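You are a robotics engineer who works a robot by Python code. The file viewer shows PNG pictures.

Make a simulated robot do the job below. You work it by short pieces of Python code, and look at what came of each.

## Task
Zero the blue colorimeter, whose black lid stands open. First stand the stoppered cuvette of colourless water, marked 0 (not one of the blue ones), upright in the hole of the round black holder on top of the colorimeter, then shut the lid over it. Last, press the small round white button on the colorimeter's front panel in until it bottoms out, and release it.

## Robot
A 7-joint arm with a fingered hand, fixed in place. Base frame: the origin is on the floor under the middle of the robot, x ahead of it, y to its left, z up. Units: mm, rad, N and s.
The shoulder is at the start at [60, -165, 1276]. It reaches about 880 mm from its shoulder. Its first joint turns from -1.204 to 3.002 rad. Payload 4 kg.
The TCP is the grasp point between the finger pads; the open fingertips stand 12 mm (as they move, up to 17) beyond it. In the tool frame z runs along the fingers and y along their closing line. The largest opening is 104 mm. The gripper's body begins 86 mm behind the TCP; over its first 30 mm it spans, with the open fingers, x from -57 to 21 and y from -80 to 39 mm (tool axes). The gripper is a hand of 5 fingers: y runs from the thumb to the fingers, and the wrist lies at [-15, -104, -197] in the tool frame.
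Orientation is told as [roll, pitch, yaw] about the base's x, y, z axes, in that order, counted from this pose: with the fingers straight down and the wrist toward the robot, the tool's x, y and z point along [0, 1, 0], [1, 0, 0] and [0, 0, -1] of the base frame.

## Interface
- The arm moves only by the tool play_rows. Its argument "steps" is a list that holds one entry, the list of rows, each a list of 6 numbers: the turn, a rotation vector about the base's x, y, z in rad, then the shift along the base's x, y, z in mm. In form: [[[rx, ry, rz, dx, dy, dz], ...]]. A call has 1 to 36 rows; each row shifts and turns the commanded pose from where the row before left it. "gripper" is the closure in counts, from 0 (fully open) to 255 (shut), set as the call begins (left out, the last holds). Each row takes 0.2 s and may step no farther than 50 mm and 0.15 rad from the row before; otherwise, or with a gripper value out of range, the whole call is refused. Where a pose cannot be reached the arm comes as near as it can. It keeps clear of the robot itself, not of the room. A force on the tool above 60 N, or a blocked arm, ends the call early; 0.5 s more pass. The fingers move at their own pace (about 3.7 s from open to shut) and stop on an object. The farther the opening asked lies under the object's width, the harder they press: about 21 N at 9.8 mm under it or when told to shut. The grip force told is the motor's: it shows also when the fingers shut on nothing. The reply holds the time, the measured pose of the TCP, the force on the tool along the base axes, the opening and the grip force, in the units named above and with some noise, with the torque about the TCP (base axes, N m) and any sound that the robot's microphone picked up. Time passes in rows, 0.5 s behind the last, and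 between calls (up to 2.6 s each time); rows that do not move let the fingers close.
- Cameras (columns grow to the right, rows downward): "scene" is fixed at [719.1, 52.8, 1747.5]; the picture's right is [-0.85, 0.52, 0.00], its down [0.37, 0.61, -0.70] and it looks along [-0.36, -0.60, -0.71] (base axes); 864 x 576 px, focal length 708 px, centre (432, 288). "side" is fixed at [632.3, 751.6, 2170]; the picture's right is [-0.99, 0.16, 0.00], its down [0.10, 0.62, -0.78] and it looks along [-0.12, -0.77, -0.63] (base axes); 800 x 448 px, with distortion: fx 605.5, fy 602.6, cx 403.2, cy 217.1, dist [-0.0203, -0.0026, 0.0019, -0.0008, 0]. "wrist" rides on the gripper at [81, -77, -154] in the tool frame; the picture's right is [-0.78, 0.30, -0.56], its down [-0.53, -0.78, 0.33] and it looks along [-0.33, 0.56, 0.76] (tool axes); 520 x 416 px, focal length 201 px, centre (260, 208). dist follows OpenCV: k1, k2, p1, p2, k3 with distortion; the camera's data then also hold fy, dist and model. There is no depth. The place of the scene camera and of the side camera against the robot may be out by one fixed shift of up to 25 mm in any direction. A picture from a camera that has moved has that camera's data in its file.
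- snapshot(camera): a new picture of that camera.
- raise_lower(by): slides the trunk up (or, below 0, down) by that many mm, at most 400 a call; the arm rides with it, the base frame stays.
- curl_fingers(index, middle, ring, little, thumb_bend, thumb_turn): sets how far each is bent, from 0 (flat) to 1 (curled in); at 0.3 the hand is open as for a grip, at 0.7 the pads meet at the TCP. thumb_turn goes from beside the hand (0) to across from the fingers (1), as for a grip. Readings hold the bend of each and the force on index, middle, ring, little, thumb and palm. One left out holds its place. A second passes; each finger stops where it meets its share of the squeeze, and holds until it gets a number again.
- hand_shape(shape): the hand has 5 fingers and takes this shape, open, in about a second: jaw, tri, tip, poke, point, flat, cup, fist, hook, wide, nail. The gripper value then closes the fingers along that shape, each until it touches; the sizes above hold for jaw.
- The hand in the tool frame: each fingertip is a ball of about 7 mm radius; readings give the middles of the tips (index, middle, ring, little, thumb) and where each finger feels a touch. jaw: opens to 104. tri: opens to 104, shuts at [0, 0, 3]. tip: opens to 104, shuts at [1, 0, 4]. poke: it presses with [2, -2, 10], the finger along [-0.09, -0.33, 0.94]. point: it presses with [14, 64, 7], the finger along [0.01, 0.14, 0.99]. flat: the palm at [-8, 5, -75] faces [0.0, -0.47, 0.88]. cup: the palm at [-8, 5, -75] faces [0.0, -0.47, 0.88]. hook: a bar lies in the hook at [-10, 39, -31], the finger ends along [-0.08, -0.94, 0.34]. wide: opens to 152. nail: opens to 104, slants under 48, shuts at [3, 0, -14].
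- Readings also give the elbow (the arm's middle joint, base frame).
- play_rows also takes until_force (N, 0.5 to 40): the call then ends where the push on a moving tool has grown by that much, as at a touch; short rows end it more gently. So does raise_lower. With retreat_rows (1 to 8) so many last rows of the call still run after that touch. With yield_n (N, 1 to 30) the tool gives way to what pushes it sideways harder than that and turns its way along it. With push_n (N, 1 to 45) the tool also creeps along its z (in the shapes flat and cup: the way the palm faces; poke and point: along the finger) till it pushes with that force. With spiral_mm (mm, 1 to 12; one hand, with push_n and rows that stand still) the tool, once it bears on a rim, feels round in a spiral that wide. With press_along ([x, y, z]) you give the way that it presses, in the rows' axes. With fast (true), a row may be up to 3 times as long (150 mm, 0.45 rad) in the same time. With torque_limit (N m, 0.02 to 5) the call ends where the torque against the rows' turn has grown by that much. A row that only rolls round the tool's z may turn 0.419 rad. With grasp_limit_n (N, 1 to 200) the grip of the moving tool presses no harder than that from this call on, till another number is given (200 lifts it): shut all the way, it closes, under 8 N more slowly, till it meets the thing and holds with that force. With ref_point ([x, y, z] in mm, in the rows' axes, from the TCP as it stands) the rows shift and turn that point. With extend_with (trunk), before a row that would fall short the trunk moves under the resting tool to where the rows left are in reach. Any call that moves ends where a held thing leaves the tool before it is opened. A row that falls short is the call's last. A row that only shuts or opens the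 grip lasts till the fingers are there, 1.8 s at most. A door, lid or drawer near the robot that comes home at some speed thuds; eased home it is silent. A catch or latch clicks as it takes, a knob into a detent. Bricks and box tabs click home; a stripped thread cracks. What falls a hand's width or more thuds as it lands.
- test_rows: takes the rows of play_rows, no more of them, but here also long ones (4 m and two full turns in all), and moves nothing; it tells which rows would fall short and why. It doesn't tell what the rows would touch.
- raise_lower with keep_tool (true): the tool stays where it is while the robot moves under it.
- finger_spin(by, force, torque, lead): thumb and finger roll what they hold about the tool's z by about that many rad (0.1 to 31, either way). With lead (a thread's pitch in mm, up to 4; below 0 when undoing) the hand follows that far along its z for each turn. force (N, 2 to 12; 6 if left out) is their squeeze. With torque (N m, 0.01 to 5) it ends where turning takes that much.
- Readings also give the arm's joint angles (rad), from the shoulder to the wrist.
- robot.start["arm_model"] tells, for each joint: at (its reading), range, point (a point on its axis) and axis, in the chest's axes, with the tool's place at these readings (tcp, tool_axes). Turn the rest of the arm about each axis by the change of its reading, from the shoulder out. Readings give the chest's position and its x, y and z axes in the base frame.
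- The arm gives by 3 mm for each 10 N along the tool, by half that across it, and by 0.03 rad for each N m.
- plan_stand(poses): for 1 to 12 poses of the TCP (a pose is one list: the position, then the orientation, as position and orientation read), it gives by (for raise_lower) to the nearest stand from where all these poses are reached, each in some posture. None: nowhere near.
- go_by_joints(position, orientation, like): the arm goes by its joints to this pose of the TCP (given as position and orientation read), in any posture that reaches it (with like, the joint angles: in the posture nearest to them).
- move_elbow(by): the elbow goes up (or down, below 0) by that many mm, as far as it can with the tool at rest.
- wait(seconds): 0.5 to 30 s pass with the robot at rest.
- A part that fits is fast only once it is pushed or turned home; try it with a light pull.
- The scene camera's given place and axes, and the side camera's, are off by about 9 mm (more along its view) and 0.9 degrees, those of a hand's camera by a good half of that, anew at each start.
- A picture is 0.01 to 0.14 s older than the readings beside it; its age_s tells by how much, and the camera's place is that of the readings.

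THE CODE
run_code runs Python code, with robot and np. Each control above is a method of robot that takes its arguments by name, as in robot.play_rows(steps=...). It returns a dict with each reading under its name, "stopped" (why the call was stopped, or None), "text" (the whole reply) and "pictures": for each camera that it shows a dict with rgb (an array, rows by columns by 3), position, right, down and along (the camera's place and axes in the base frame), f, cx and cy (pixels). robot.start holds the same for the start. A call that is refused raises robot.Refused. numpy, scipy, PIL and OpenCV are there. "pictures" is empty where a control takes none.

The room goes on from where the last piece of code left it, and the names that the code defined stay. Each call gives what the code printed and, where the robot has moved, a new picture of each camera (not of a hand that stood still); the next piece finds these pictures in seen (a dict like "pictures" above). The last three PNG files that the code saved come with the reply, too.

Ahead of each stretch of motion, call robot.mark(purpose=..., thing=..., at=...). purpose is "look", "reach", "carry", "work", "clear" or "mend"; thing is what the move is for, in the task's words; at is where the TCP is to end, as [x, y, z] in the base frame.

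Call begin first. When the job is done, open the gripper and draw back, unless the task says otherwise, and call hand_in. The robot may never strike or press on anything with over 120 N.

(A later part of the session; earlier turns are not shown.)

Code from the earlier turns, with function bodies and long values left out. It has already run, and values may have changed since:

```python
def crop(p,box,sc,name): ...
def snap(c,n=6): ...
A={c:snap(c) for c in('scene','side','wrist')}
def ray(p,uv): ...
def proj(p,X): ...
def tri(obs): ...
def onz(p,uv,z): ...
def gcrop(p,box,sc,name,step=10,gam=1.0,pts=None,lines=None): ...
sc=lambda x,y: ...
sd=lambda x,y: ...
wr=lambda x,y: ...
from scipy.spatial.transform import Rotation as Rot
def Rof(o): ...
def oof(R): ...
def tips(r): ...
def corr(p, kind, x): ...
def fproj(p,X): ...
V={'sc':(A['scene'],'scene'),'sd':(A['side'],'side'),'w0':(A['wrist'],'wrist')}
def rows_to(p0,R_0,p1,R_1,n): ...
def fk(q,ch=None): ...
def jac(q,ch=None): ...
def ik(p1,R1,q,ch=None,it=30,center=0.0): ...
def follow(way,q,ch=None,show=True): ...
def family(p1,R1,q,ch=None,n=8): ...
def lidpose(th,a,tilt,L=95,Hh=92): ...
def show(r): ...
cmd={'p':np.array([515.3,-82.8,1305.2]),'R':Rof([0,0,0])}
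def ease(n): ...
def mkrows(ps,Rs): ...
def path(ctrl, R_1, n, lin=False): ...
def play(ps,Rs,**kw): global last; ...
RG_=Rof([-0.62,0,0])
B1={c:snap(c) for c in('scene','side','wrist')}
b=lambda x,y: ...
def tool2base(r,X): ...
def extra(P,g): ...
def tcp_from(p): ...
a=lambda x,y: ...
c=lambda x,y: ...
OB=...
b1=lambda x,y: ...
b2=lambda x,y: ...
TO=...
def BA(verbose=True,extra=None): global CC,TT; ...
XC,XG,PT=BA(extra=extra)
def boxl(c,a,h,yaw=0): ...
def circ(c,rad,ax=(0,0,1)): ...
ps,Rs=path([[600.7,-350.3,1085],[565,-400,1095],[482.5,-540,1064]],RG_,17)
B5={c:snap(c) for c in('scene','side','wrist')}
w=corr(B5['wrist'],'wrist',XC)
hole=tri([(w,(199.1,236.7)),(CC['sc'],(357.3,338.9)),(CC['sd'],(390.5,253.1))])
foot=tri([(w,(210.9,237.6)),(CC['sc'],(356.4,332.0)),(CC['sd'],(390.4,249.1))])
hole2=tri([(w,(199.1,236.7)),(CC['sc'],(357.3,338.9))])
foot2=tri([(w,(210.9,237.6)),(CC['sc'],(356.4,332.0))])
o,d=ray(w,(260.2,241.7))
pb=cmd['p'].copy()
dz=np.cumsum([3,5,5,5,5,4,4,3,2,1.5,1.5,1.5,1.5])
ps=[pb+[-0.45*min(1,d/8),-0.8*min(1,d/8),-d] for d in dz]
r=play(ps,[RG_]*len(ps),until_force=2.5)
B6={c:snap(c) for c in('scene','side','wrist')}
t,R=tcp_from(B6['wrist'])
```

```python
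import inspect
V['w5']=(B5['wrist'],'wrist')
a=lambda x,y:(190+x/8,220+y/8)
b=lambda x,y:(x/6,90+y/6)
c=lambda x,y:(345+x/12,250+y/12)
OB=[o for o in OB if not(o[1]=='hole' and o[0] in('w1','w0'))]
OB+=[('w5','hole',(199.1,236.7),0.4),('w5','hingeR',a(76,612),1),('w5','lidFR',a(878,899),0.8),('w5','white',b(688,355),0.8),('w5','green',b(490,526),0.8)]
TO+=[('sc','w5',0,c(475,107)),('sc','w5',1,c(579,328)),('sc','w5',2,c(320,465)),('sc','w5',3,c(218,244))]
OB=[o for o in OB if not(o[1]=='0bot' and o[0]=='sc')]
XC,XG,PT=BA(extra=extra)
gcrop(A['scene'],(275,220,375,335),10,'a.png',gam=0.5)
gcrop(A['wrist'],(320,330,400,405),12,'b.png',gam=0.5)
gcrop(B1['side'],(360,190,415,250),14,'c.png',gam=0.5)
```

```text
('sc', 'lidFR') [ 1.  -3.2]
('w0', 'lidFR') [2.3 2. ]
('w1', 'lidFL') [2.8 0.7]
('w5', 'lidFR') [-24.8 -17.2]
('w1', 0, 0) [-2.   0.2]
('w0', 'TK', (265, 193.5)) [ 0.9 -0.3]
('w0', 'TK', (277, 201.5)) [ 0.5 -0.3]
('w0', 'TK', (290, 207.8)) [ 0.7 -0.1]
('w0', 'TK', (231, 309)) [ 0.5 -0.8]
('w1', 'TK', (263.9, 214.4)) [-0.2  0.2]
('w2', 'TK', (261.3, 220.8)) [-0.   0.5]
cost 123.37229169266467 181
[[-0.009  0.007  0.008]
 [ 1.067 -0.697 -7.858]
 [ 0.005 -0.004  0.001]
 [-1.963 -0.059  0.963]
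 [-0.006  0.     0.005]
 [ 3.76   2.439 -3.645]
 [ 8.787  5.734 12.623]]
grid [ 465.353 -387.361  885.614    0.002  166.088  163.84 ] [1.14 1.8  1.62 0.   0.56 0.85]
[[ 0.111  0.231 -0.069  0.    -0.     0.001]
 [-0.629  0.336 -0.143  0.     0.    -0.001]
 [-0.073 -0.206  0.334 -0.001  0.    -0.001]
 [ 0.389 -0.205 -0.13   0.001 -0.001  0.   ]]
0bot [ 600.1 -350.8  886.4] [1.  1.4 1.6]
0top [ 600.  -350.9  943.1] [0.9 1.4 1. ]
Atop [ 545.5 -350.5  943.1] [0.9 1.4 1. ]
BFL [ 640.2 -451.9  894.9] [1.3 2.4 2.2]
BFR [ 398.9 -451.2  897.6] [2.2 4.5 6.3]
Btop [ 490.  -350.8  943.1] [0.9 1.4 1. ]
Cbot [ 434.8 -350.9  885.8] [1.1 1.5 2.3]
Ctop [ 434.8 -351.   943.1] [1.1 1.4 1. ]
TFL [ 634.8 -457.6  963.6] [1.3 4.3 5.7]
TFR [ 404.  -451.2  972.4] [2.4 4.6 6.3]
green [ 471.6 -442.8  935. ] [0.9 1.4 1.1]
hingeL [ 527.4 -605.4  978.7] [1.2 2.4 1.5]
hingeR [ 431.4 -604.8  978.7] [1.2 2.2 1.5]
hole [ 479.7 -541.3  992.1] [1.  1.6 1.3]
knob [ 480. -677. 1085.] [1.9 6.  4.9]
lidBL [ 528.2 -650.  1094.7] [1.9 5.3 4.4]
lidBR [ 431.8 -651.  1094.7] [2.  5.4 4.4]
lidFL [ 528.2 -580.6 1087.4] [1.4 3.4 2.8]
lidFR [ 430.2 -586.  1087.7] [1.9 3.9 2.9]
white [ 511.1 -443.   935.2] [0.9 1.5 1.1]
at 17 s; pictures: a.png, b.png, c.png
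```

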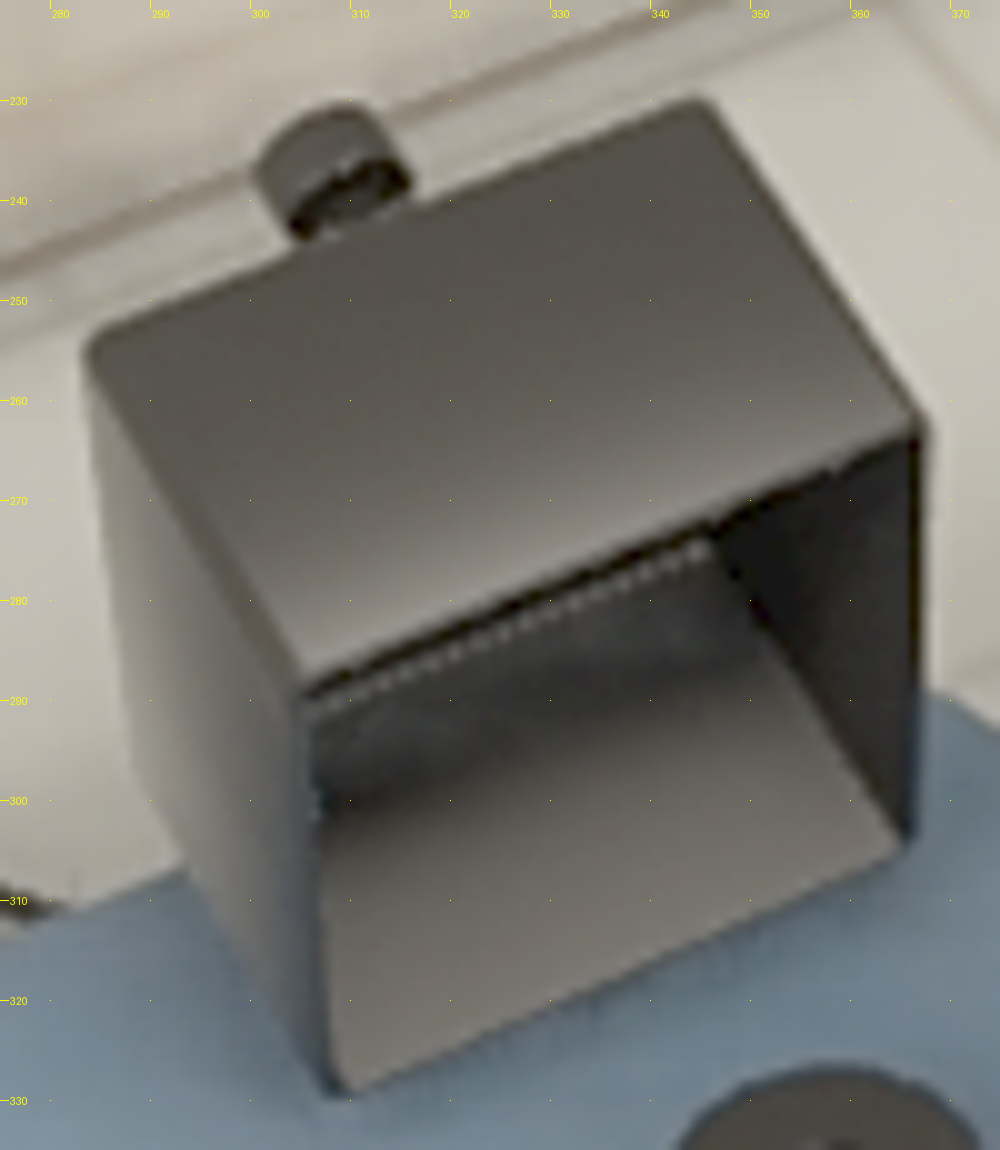

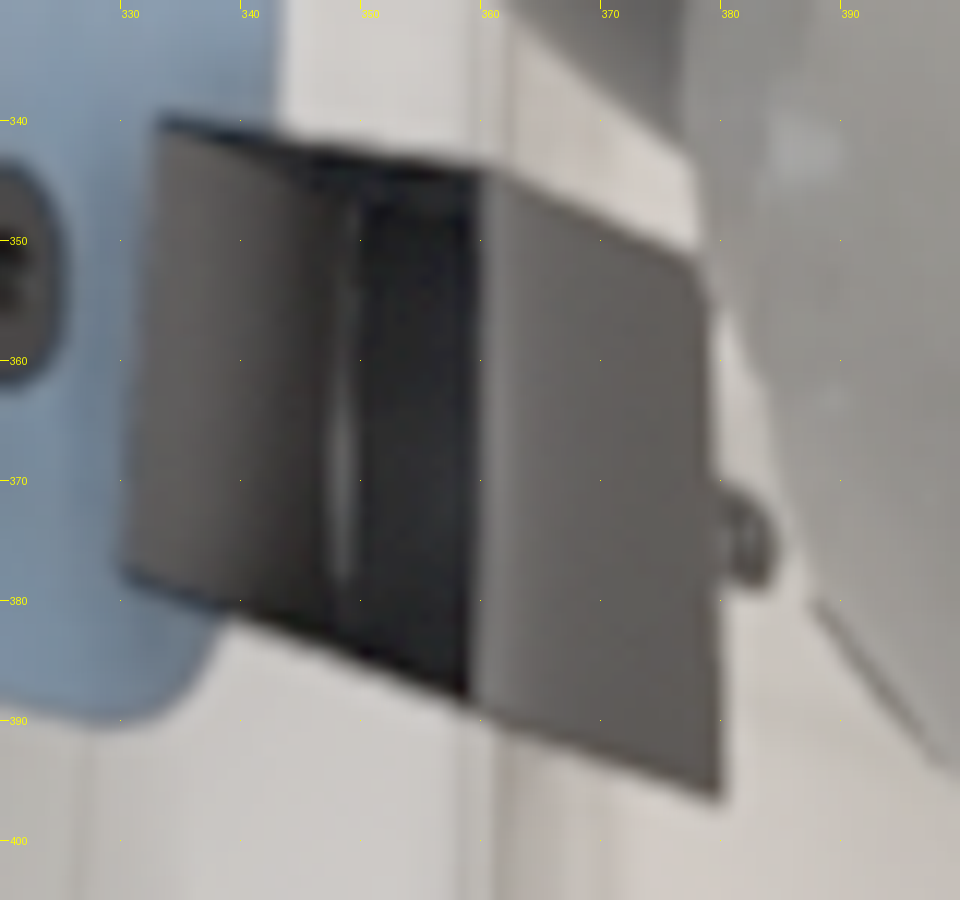

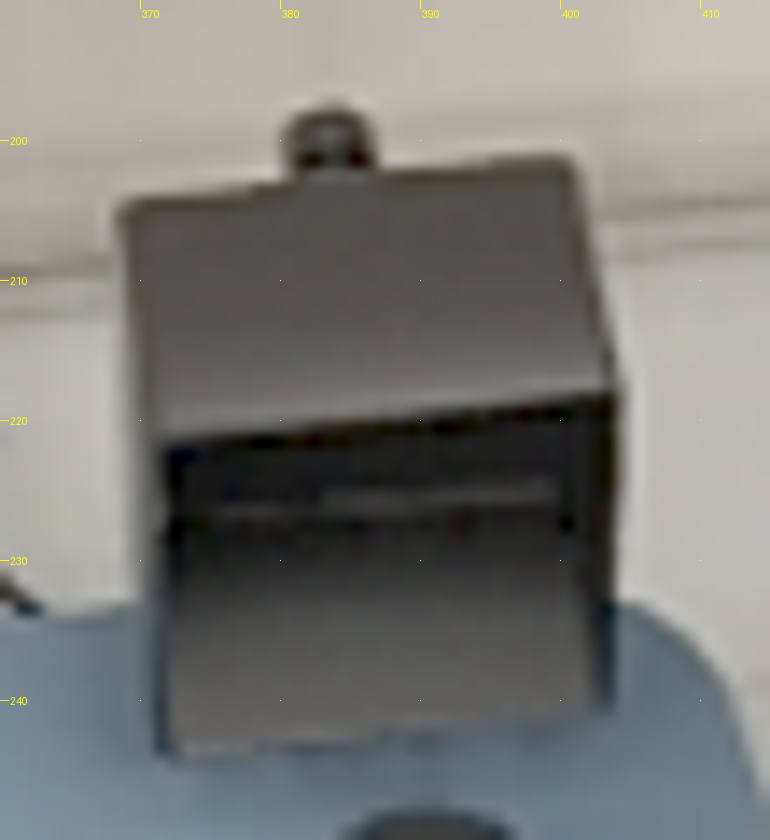

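```python
a=lambda x,y:(190+x/8,220+y/8)
OB=[o for o in OB if not(o[1]=='lidFR' and o[0]=='w5') and not(o[1]=='knob')]
OB+=[('w5','lidBR',a(878,899),0.8),('w5','lidFR',a(687,772),1.2),
 ('sc','knob',(308.4,237.6),0.5),('sd','knob',(383.5,201.0),0.6),('w0','knob',(381.2,374.8),0.7)]
XC,XG,PT=BA(extra=extra)
for k in('hingeL','hingeR','lidFL','lidFR','lidBL','lidBR','knob'): print(k,PT[k].round(1))
def lidmodel(th,H0,L=106,Hh=68,W=96,kl=91,kn=(85,97),kr=9):
    l=np.array([0,np.cos(th),np.sin(th)]);n=np.array([0,-np.sin(th),np.cos(th)]);x=np.array([1.,0,0])
    q=np.array([H0+x*W/2,H0-x*W/2,H0-x*W/2+L*l,H0+x*W/2+L*l,H0+x*W/2])
    return [q,q+Hh*n]+[np.array([k,k+Hh*n]) for k in q[:4]]+[circ(H0+kl*l+k*n,kr,n) for k in kn]
H0=(PT['hingeL']+PT['hingeR'])/2;Fm=(PT['lidFL']+PT['lidFR'])/2;Bm=(PT['lidBL']+PT['lidBR'])/2
th=np.arctan2((Fm-H0)[2],(Fm-H0)[1]);l=np.array([0,np.cos(th),np.sin(th)]);n=np.array([0,-np.sin(th),np.cos(th)])
print(H0,np.degrees(th),(Fm-H0)@l,(Bm-H0)@l,(Bm-H0)@n,(PT['knob']-H0)@l,(PT['knob']-H0)@n)
Ls=lidmodel(th,H0)
gcrop(A['scene'],(275,220,375,335),10,'a.png',gam=0.5,lines=[fproj(CC['sc'],L) for L in Ls])
gcrop(B5['wrist'],(190,220,330,350),8,'b.png',gam=0.5,lines=[fproj(CC['w5'],L) for L in Ls])
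gcrop(B6['wrist'],(200,220,350,350),8,'c.png',gam=0.5,lines=[fproj(corr(B6['wrist'],'wrist',XC),L) for L in Ls])
```

```text
('w1', 0, 0) [-1.9  0.2]
('w0', 'TK', (265, 193.5)) [ 0.8 -0.3]
('w0', 'TK', (277, 201.5)) [ 0.4 -0.2]
('w0', 'TK', (290, 207.8)) [ 0.6 -0.1]
('w0', 'TK', (231, 309)) [ 0.4 -1. ]
('w1', 'TK', (263.9, 214.4)) [-0.3  0.2]
('w2', 'TK', (261.3, 220.8)) [-0.1  0.5]
cost 34.7734825372727 183
[[-0.009  0.007  0.008]
 [ 1.242 -0.524 -8.087]
 [ 0.005 -0.004  0.002]
 [-2.108 -0.298  1.239]
 [-0.004 -0.002  0.006]
 [ 4.292  2.688 -4.357]
 [ 9.018  5.627 12.949]]
grid [ 465.199 -386.616  885.609    0.001  166.075  163.82 ] [1.14 1.78 1.61 0.   0.56 0.84]
[[ 0.112  0.098 -0.057 -0.    -0.     0.001]
 [-0.585  0.342 -0.207  0.    -0.    -0.   ]
 [-0.017 -0.154  0.211 -0.     0.    -0.001]
 [ 0.299 -0.184  0.043  0.001 -0.     0.   ]]
0bot [ 599.9 -350.2  886.4] [1.  1.4 1.6]
0top [ 599.8 -350.2  943.3] [0.9 1.3 1. ]
Atop [ 545.3 -349.8  943.3] [0.9 1.4 1. ]
BFL [ 640.1 -451.4  894.7] [1.2 2.4 2.2]
BFR [ 398.7 -450.5  897.6] [2.2 4.5 6.2]
Btop [ 489.8 -350.1  943.3] [0.9 1.4 1. ]
Cbot [ 434.7 -350.1  885.9] [1.1 1.5 2.3]
Ctop [ 434.7 -350.2  943.3] [1.1 1.4 1. ]
TFL [ 634.7 -457.1  963.4] [1.3 4.2 5.6]
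TFR [ 403.9 -450.5  972.3] [2.3 4.5 6.3]
green [ 471.4 -442.2  934.9] [0.9 1.4 1.1]
hingeL [ 527.2 -605.   978.2] [1.2 2.4 1.5]
hingeR [ 431.2 -604.8  978.2] [1.2 2.2 1.5]
hole [ 479.5 -540.9  992.2] [1.  1.6 1.3]
knob [ 479.7 -677.  1081.7] [1.6 4.6 3.9]
lidBL [ 528.2 -648.9 1095. ] [1.5 2.6 1.5]
lidBR [ 431.3 -650.  1095. ] [1.2 2.6 1.4]
lidFL [ 527.2 -584.5 1082.8] [1.2 2.3 1.4]
lidFR [ 431.3 -585.9 1082.9] [1.2 2.3 1.4]
white [ 511.  -442.4  935.1] [0.9 1.5 1.1]
hingeL [ 527.2 -605.   978.2]
hingeR [ 431.2 -604.8  978.2]
lidFL [ 527.2 -584.5 1082.8]
lidFR [ 431.3 -585.9 1082.9]
lidBL [ 528.2 -648.9 1095. ]
lidBR [ 431.3 -650.  1095. ]
knob [ 479.7 -677.  1081.7]
[ 479.20159941 -604.8854186   978.16699594] 79.33427013412108 106.50870131990332 106.559491708994 65.46531435375024 88.3664532306646 90.02237986621623
at 17 s; pictures: a.png, b.png, c.png
```

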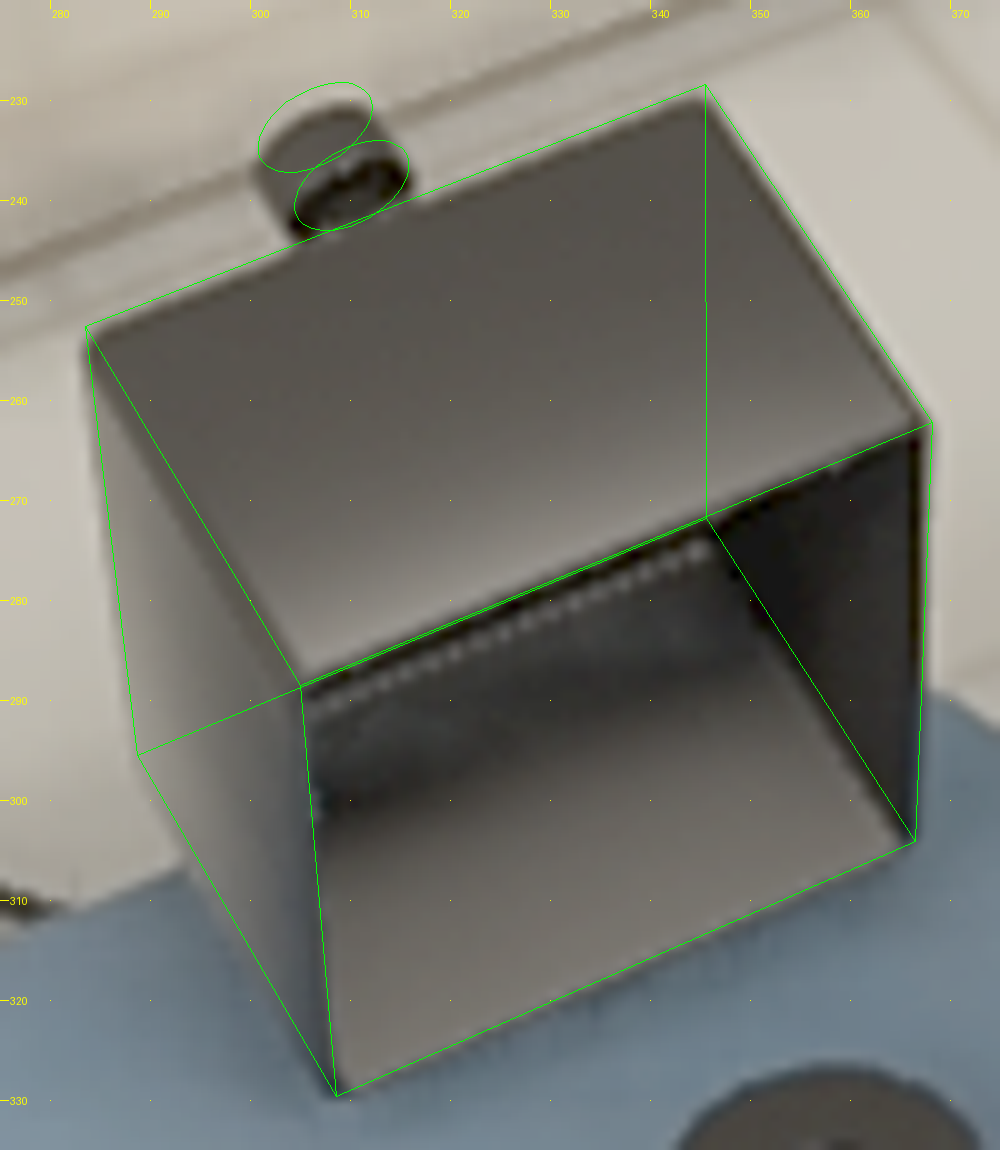

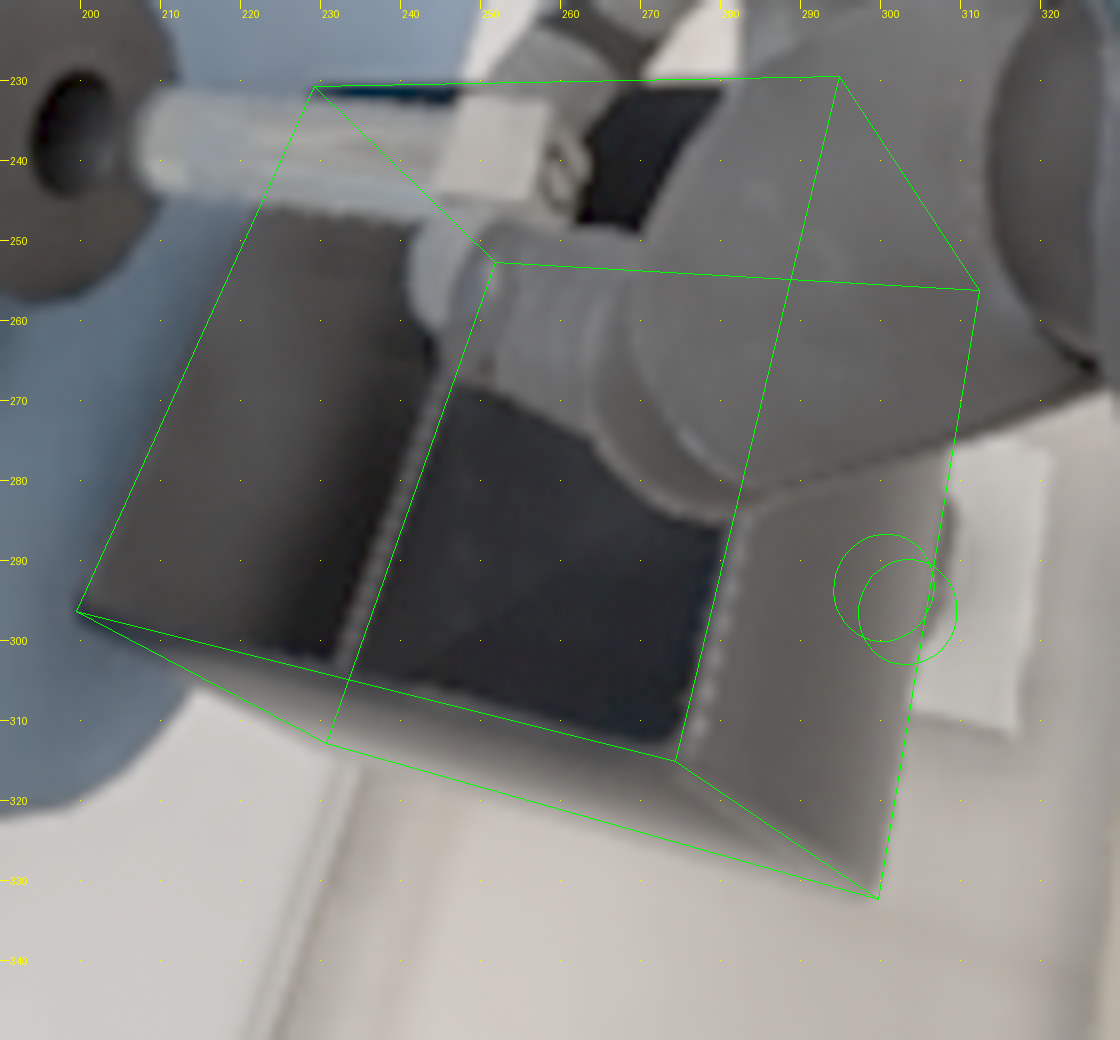

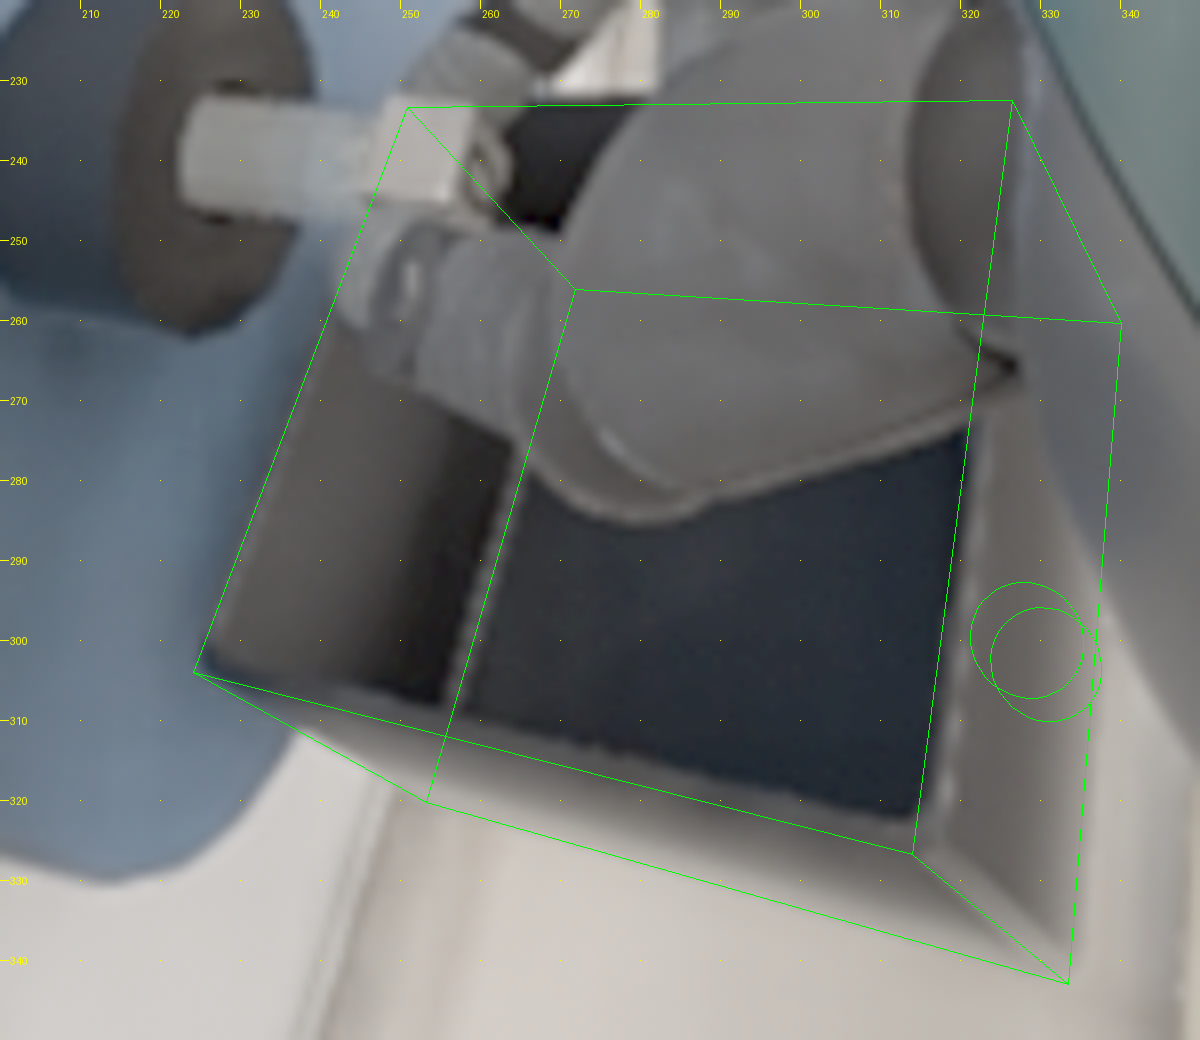

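```python
cab=tri([(CC['sc'],(184.3,60.5)),(CC['sd'],(337.5,114.5))]);print('cab',cab)
def ony(p,uv,y):
    o,d=ray(p,uv);return o+d*(y-o[1])/d[1]
print('handles',ony(CC['sd'],(523,90),cab[0][1]+30),ony(CC['sd'],(544,89),cab[0][1]+30))
assert cab[0][1]<-590
robot.mark(purpose='clear',thing='cuvette marked 0, standing in the holder',at=[481,-539,1156])
r=play([cmd['p']]*3,[cmd['R']]*3,gripper=155)
if r['opening']>30:
    r=robot.raise_lower(by=130);show(r);r7=r
    B7={c:snap(c) for c in('scene','side','wrist')}
    t,R=tcp_from(B7['wrist']);print(t,oof(R))
    gcrop(B7['wrist'],(110,190,290,330),7,'a.png',gam=0.55,lines=[fproj(corr(B7['wrist'],'wrist',XC),L) for L in lidmodel(th,H0,kl=89,kn=(83,94))])
    gcrop(B7['scene'],(320,290,400,370),10,'b.png',gam=0.55)
```

```text
cab (array([ 598.38015087, -605.88772637, 1424.83058528]), [1.0, 1.0])
handles [ 127.31568948 -575.88772637 1470.81273139] [  71.38072168 -575.88772637 1469.17099582]
stopped None
  time_s 18.7
  position [480.3, -539.0, 1025.2]
  orientation [-0.616, 0.004, 0.004]
  force [-0.1, -0.5, -0.4]
  wrist_torque [0.01, 0.02, -0.02]
  opening 39.0
  grip_force 0.1
  bend [0.54, 0.93, 0.95, 0.96, 0.54, 1.0]
  finger forces [0.0, 0.1, 0.1, 0.0, 0.1, 0.0]
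  fingertips [[0.1, 27.5, 3.8], [-8.2, -4.1, -47.9], [-24.6, -7.2, -55.2], [-35.5, -8.0, -62.2], [0.0, -27.9, 3.4]]
  joint angles [1.908, 1.599, -2.135, 1.887, -2.503, 0.969, -2.698]
  elbow [69.5, -502.0, 1268.0]
  chest position [3.1, -5.2, 1275.6]
 * mean force [-0.03, -0.02, 0.22]
 * joints allow a turn about the tool's z of [5.76, -0.175]
cmd [ 480.4 -538.9 1025.4] [-0.616  0.003  0.004]
stopped None
  time_s 20.9
  position [483.0, -540.5, 1155.0]
  orientation [-0.616, 0.004, 0.004]
  force [0.0, -0.3, -0.1]
  wrist_torque [-0.02, -0.01, -0.01]
  opening 39.0
  grip_force 0.0
  bend [0.54, 0.93, 0.95, 0.96, 0.54, 1.0]
  finger forces [0.0, 0.1, 0.0, 0.0, 0.0, 0.0]
  fingertips [[0.1, 27.5, 3.8], [-8.2, -4.1, -47.9], [-24.6, -7.2, -55.2], [-35.5, -8.0, -62.2], [0.0, -27.9, 3.4]]
  joint angles [1.906, 1.597, -2.136, 1.883, -2.505, 0.965, -2.695]
  elbow [73.1, -505.8, 1394.9]
  chest position [2.0, -6.4, 1404.8]
[ 481.85787363 -540.4213517  1154.45310039] [-0.61778055  0.00171345  0.00381254]
at 21 s; pictures: scene, wrist, side, a.png, b.png
```

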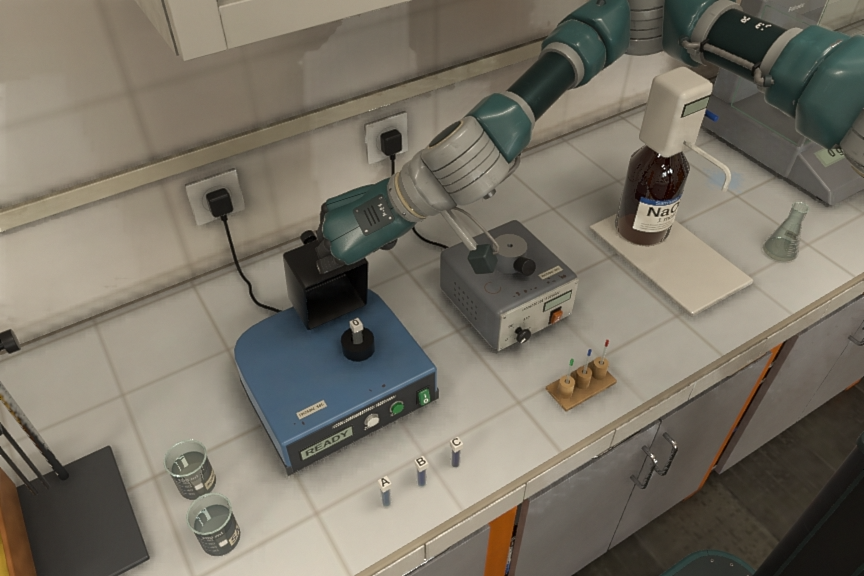

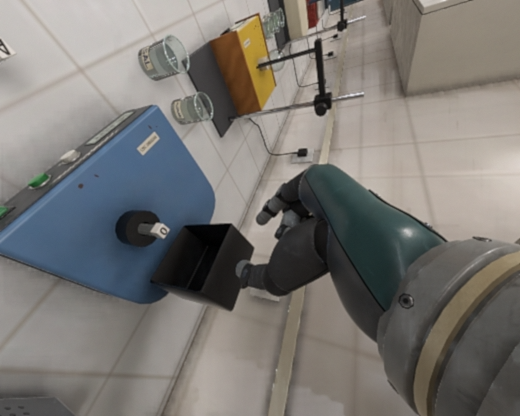

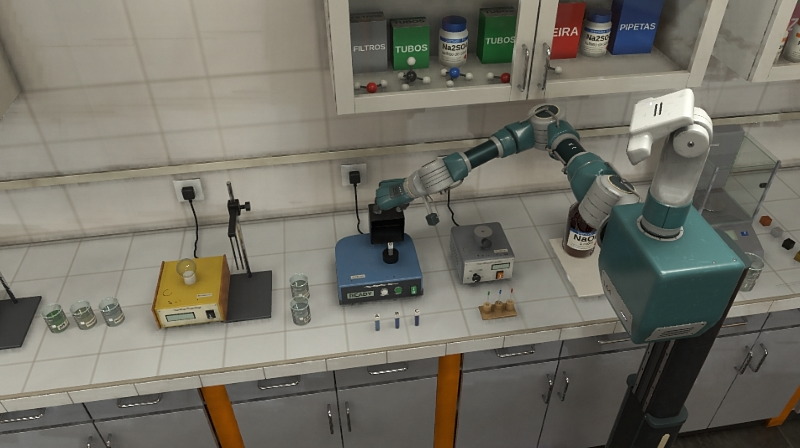

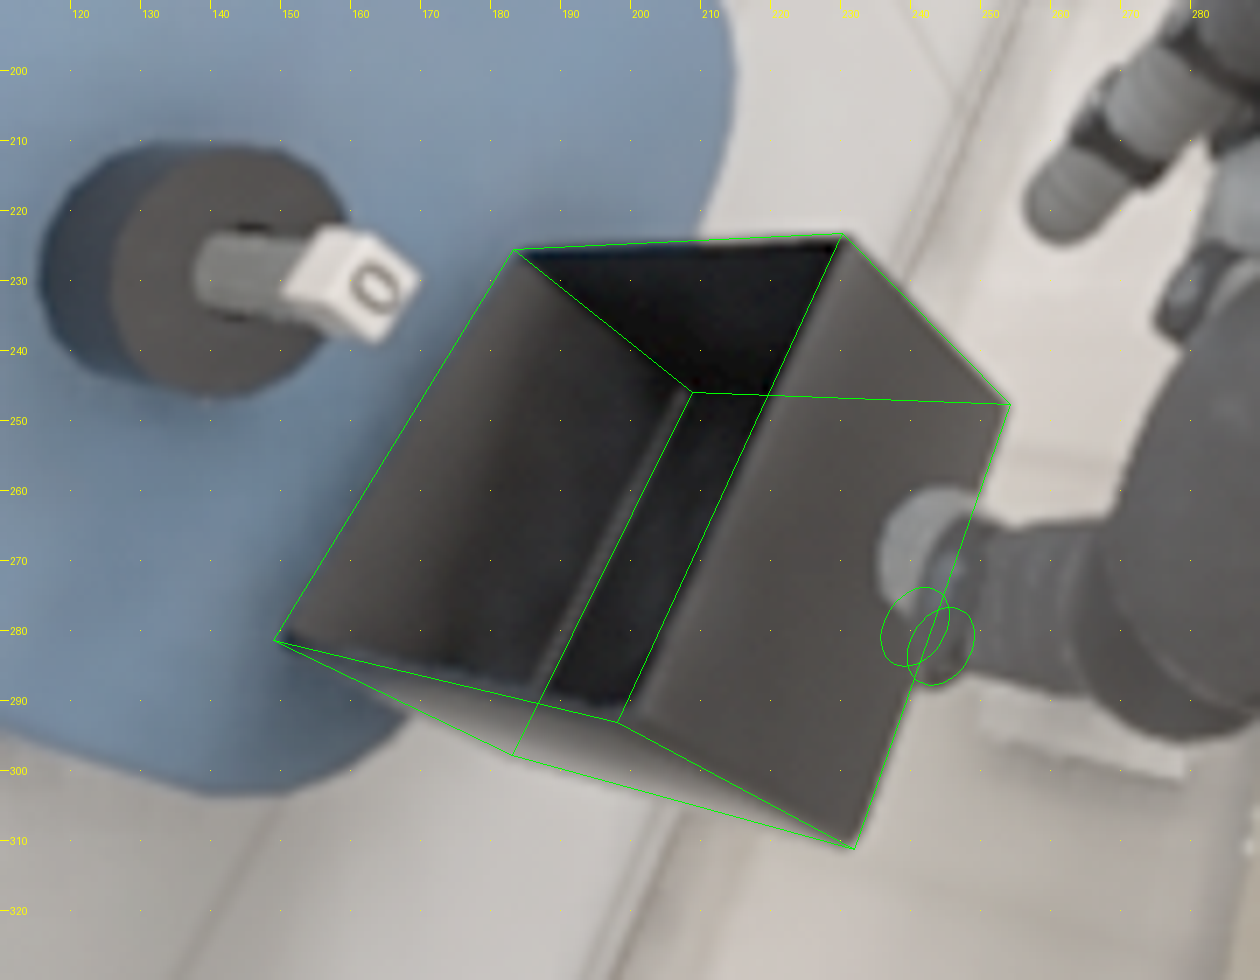

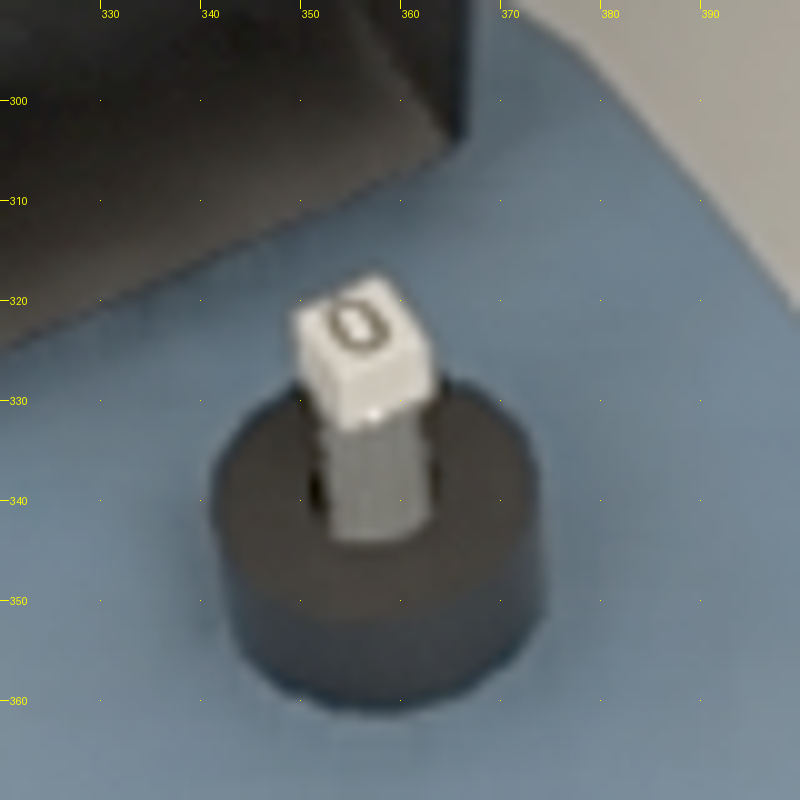

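```python
w7=corr(B7['wrist'],'wrist',XC)
print('cuvette top',tri([(w7,(110+376/7,190+288/7)),(CC['sc'],(355.9,322.4))]))
cmd['p']=np.array([482.4,-540.5,1154.7]);cmd['R']=Rof([-0.617,0.003,0.004])
HG=np.array([479.5,-606,970.]);KN=np.array([479.5,-676,1082.])
def arc(k,ang): return HG+Rot.from_rotvec([-ang,0,0]).apply(k-HG)
for o in([-0.62,0,0],[-0.6,0,-0.06],[-0.55,0,-0.08],[-0.5,0,-0.1],[-0.55,-0.1,-0.05],[-0.66,0,-0.05]):
    Rk=Rof(o);gk=KN-3.6*Rk[:,2]
    ps,Rs=path([[480,-630,1150],gk+[0,12,32]],Rk,9)
    ps=list(ps)+[gk+np.array([0,12,32])*f for f in(0.66,0.33,0)];Rs+=[Rk]*3
    for an in np.linspace(0,np.radians(80),13)[1:]: ps.append(arc(KN,an)-3.6*Rk[:,2]);Rs.append(Rk)
    print(o,robot.test_rows(steps=[mkrows(ps,Rs)])['text'].split('\n')[0])
print(np.round(ps))
```

```text
cuvette top (array([ 479.46350984, -539.20314729, 1029.99624103]), [0.6, 0.6])
[-0.62, 0, 0] every row is in reach
[-0.6, 0, -0.06] every row is in reach
[-0.55, 0, -0.08] every row is in reach
[-0.5, 0, -0.1] every row is in reach
[-0.55, -0.1, -0.05] every row is in reach
[-0.66, 0, -0.05] every row is in reach
[[ 482. -544. 1154.]
 [ 482. -556. 1154.]
 [ 482. -573. 1152.]
 [ 481. -594. 1148.]
 [ 481. -616. 1143.]
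 [ 480. -635. 1135.]
 [ 480. -650. 1127.]
 [ 480. -659. 1120.]
 [ 480. -662. 1117.]
 [ 480. -666. 1106.]
 [ 480. -670. 1095.]
 [ 480. -674. 1085.]
 [ 480. -660. 1092.]
 [ 480. -646. 1098.]
 [ 480. -631. 1102.]
 [ 480. -616. 1104.]
 [ 480. -601. 1105.]
 [ 480. -585. 1104.]
 [ 480. -570. 1101.]
 [ 480. -556. 1096.]
 [ 480. -542. 1089.]
 [ 480. -529. 1081.]
 [ 480. -517. 1072.]
 [ 480. -506. 1061.]]
at 21 s; pictures: scene, wrist, side
```

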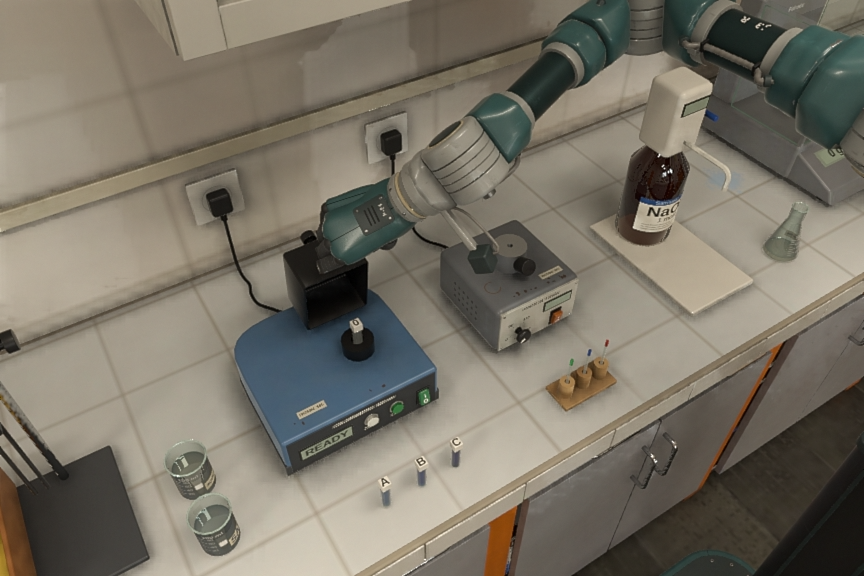

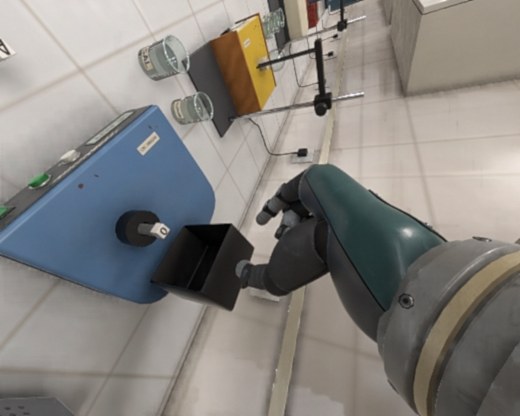

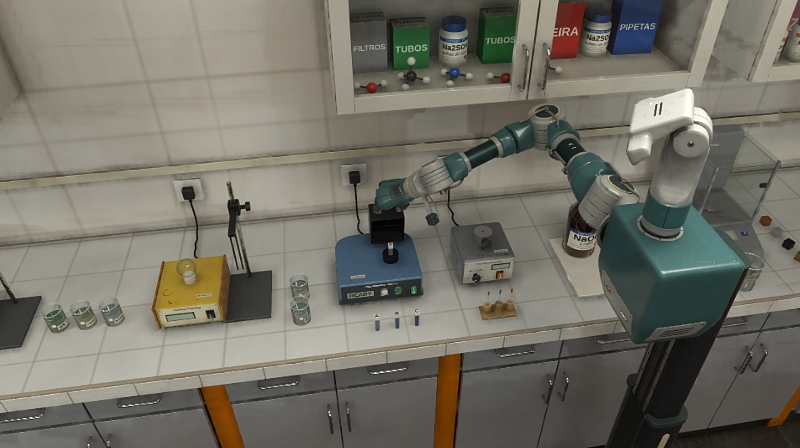

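```python
Rk=Rof([-0.57,0,-0.06]);gk=KN-3.6*Rk[:,2]
follow([(cmd['p'],cmd['R']),(gk+[0,10,30],Rk),(gk,Rk)],np.array(r7['joint angles']),ch=np.array(r7['chest position']))
ps,Rs=path([[480,-630,1148],gk+[0,10,30]],Rk,9)
tt=robot.test_rows(steps=[mkrows(list(ps)+[gk],Rs+[Rk])])['text'];print(tt)
assert tt.startswith('every')
robot.mark(purpose='reach',thing='knob of the black lid',at=gk.round(1).tolist())
r=play(ps,Rs);r8=r
B8={c:snap(c) for c in('scene','side','wrist')}
t,R=tcp_from(B8['wrist']);print(t,oof(R))
w8=corr(B8['wrist'],'wrist',XC)
gcrop(B8['wrist'],(180,190,290,300),10,'a.png',gam=0.55,lines=[fproj(w8,L) for L in lidmodel(th,H0,kl=89,kn=(83,94))])
gcrop(B8['wrist'],(210,215,270,275),16,'b.png',gam=0.55)
```

```text
[ 480. -664. 1115.] [-0.57  0.   -0.06] [ 1.84  1.55 -2.2   1.44 -2.28  0.6  -2.89] elb [  85. -508. 1400.] wr [ 381. -564. 1289.] margin 0.11 0.0
[ 480. -674. 1085.] [-0.57  0.   -0.06] [ 1.77  1.5  -2.25  1.36 -2.31  0.5  -2.8 ] elb [ 101. -506. 1401.] wr [ 381. -574. 1259.] margin 0.2 0.0
every row is in reach
fingertips at the last pose, as now bent (base frame): [[505.0, -676.0, 1084.0], [476.0, -653.0, 1132.0], [472.0, -663.0, 1147.0], [471.0, -669.0, 1159.0], [450.0, -672.0, 1084.0]]
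stopped None
  time_s 22.9
  position [478.5, -663.6, 1116.6]
  orientation [-0.569, -0.006, -0.061]
  force [1.2, -0.1, 0.5]
  wrist_torque [0.02, 0.01, 0.01]
  opening 39.0
  grip_force 0.1
  bend [0.54, 0.93, 0.95, 0.96, 0.54, 1.0]
  finger forces [0.0, 0.1, 0.0, 0.0, 0.0, 0.0]
  fingertips [[0.1, 27.5, 3.8], [-8.2, -4.1, -47.9], [-24.6, -7.2, -55.2], [-35.5, -8.0, -62.2], [0.0, -27.9, 3.4]]
  joint angles [1.791, 1.571, -2.128, 1.471, -2.304, 0.627, -2.887]
  elbow [78.6, -503.7, 1400.5]
  chest position [1.0, -8.1, 1404.8]
 * joints allow a turn about the tool's z of [2.967, 0.0]
cmd [ 479.6 -664.1 1115. ] [-0.57  0.   -0.06]
[ 479.50455354 -662.53489413 1115.56515228] [-0.56870109 -0.00798095 -0.05971867]
at 23 s; pictures: scene, wrist, side, a.png, b.png
```

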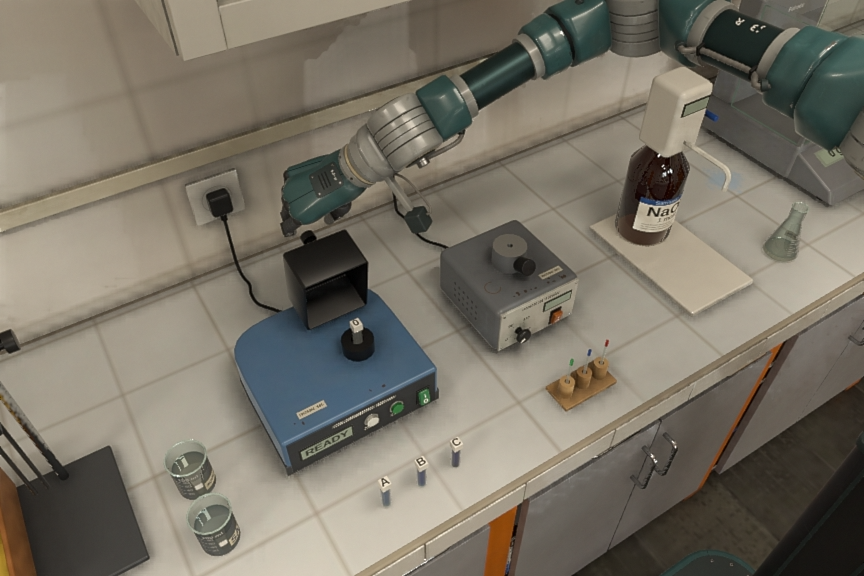

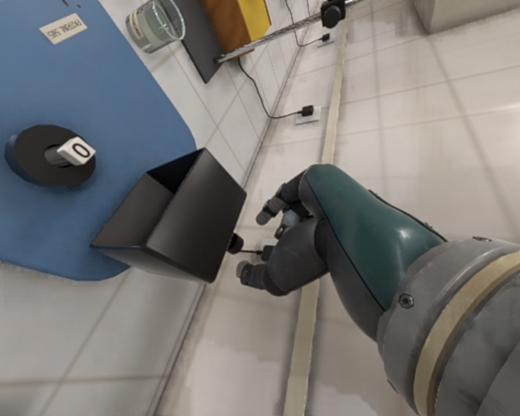

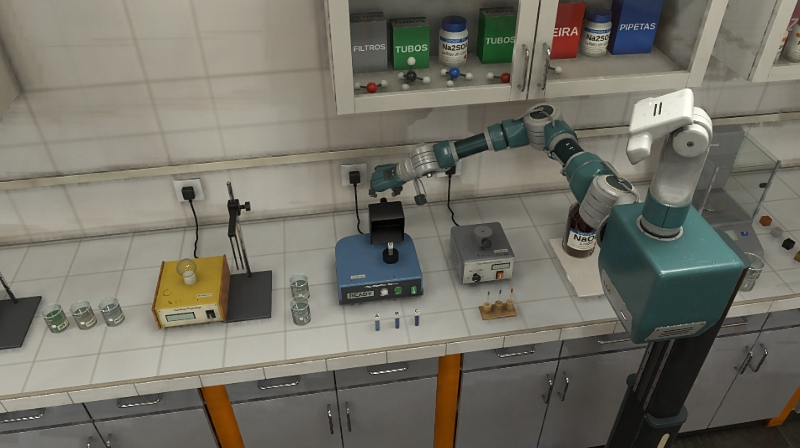

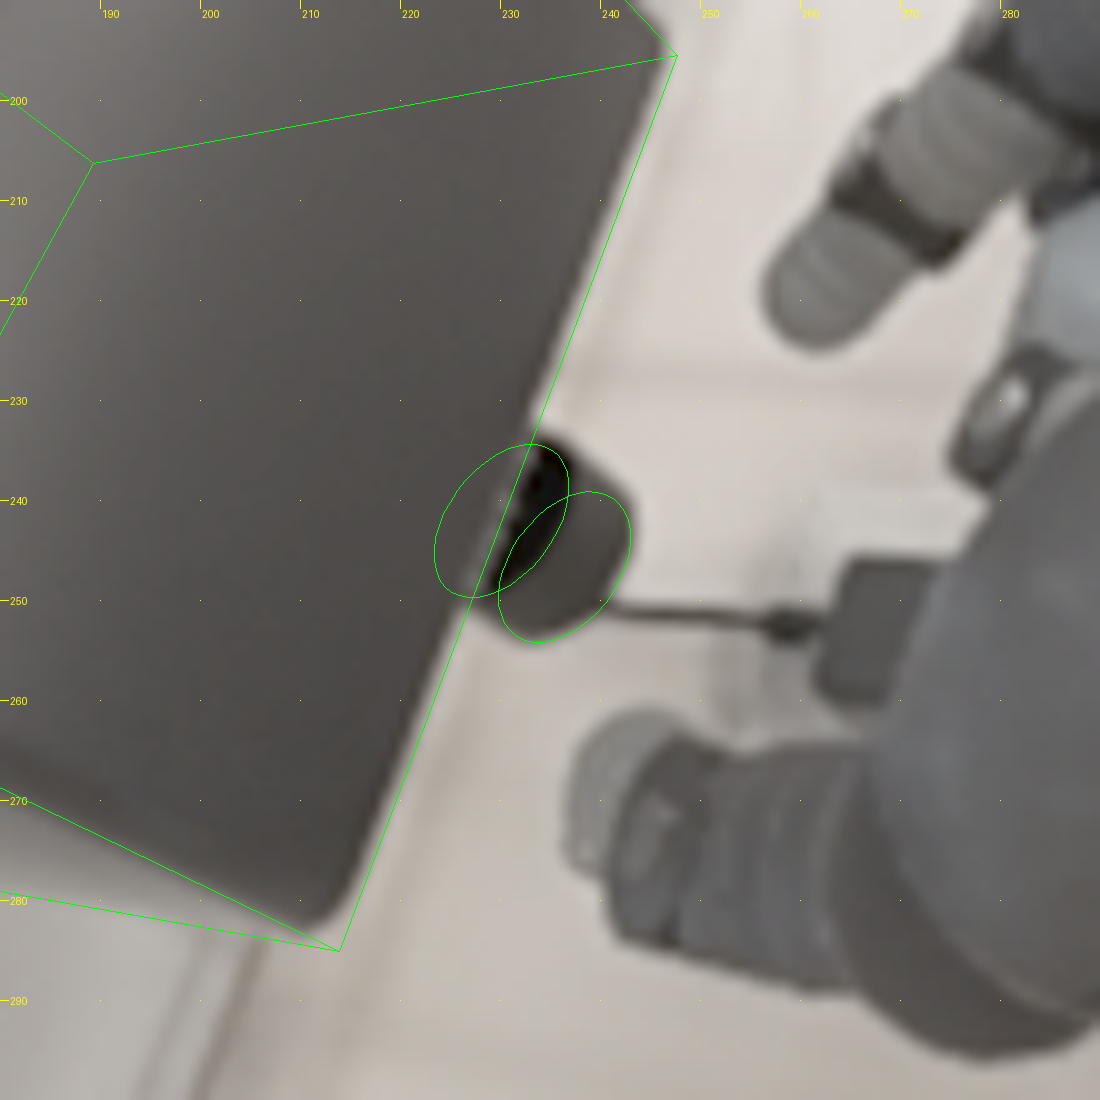

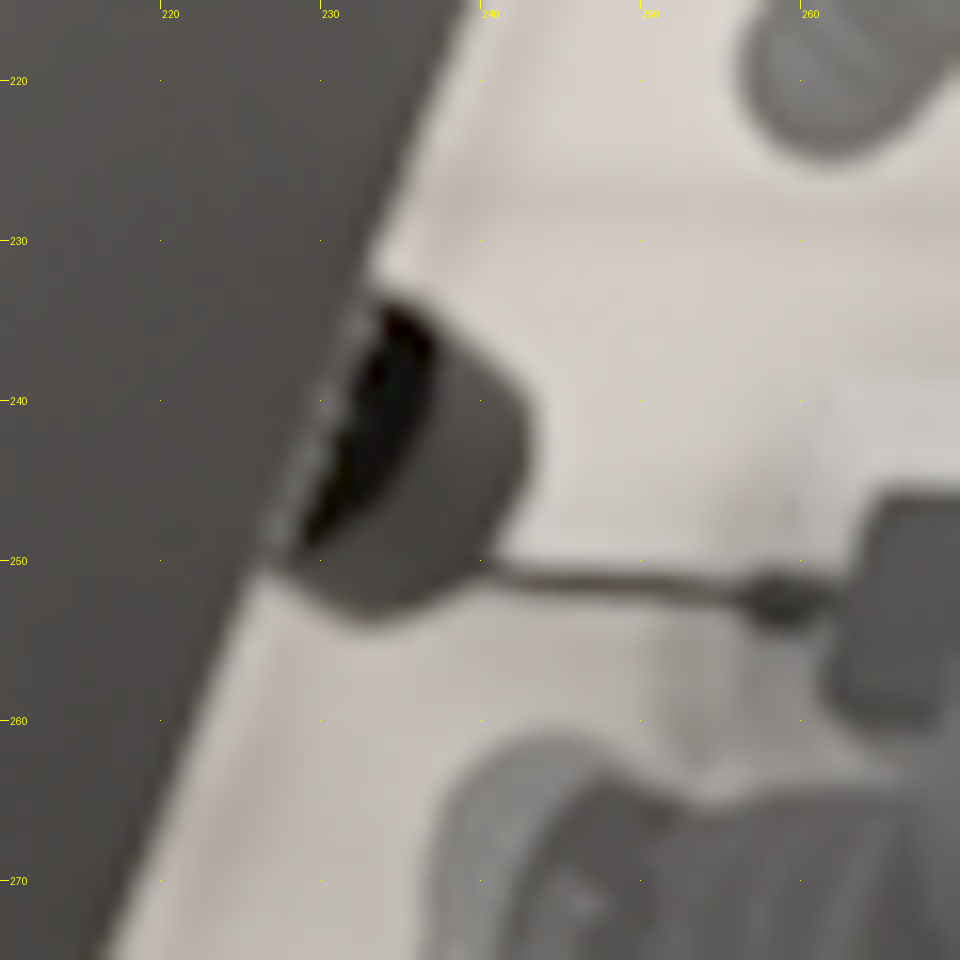

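```python
print(tri([(w8,(233.0,244.0)),(CC['sc'],(308.4,237.6))]),H0+89*l+88.5*n)
KN=np.array([479.4,-675.7,1082.6]);gk=KN-3.6*Rk[:,2]
ps,Rs=path([gk+[0.4,-1,14],gk+[0.4,-1,-0.8]],Rk,6)
r=play(ps,Rs,until_force=4);r9=r
B9={c:snap(c) for c in('scene','side','wrist')}
t,R=tcp_from(B9['wrist']);print(t,oof(R),tips(r)[[0,4]])
w9=corr(B9['wrist'],'wrist',XC)
gcrop(B9['wrist'],(200,190,300,290),10,'a.png',gam=0.55)
gcrop(B9['scene'],(275,205,355,270),13,'b.png',gam=0.55)
gcrop(B9['side'],(360,180,410,215),20,'c.png',gam=0.55)
```

```text
(array([ 479.86629219, -676.7133282 , 1081.05217257]), [0.4, 0.4]) [ 479.20159941 -675.38444553 1082.00888153]
stopped None
  time_s 24.8
  position [480.2, -673.5, 1086.7]
  orientation [-0.569, -0.006, -0.061]
  force [-0.9, 0.0, -0.5]
  wrist_torque [0.01, 0.0, 0.03]
  opening 38.9
  grip_force 0.1
  bend [0.54, 0.93, 0.95, 0.96, 0.54, 1.0]
  finger forces [0.0, 0.0, 0.0, 0.0, 0.3, 0.0]
  fingertips [[0.1, 27.5, 3.8], [-8.2, -4.1, -47.9], [-24.6, -7.2, -55.2], [-35.5, -8.0, -62.2], [0.0, -27.9, 3.4]]
  joint angles [1.71, 1.52, -2.166, 1.393, -2.342, 0.522, -2.791]
  elbow [94.4, -503.9, 1398.2]
  chest position [1.3, -8.0, 1404.8]
 * joints allow a turn about the tool's z of [2.793, 0.0]
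cmd [ 479.9 -674.8 1084.8] [-0.57  0.   -0.06]
[ 478.9942047  -672.63453819 1085.08219952] [-0.569373   -0.00817774 -0.0617886 ] [[ 507.54817415 -677.13712652 1083.60990591]
 [ 452.2578711  -673.62871198 1083.66835593]]
at 25 s; pictures: scene, wrist, side, a.png, b.png, c.png
```

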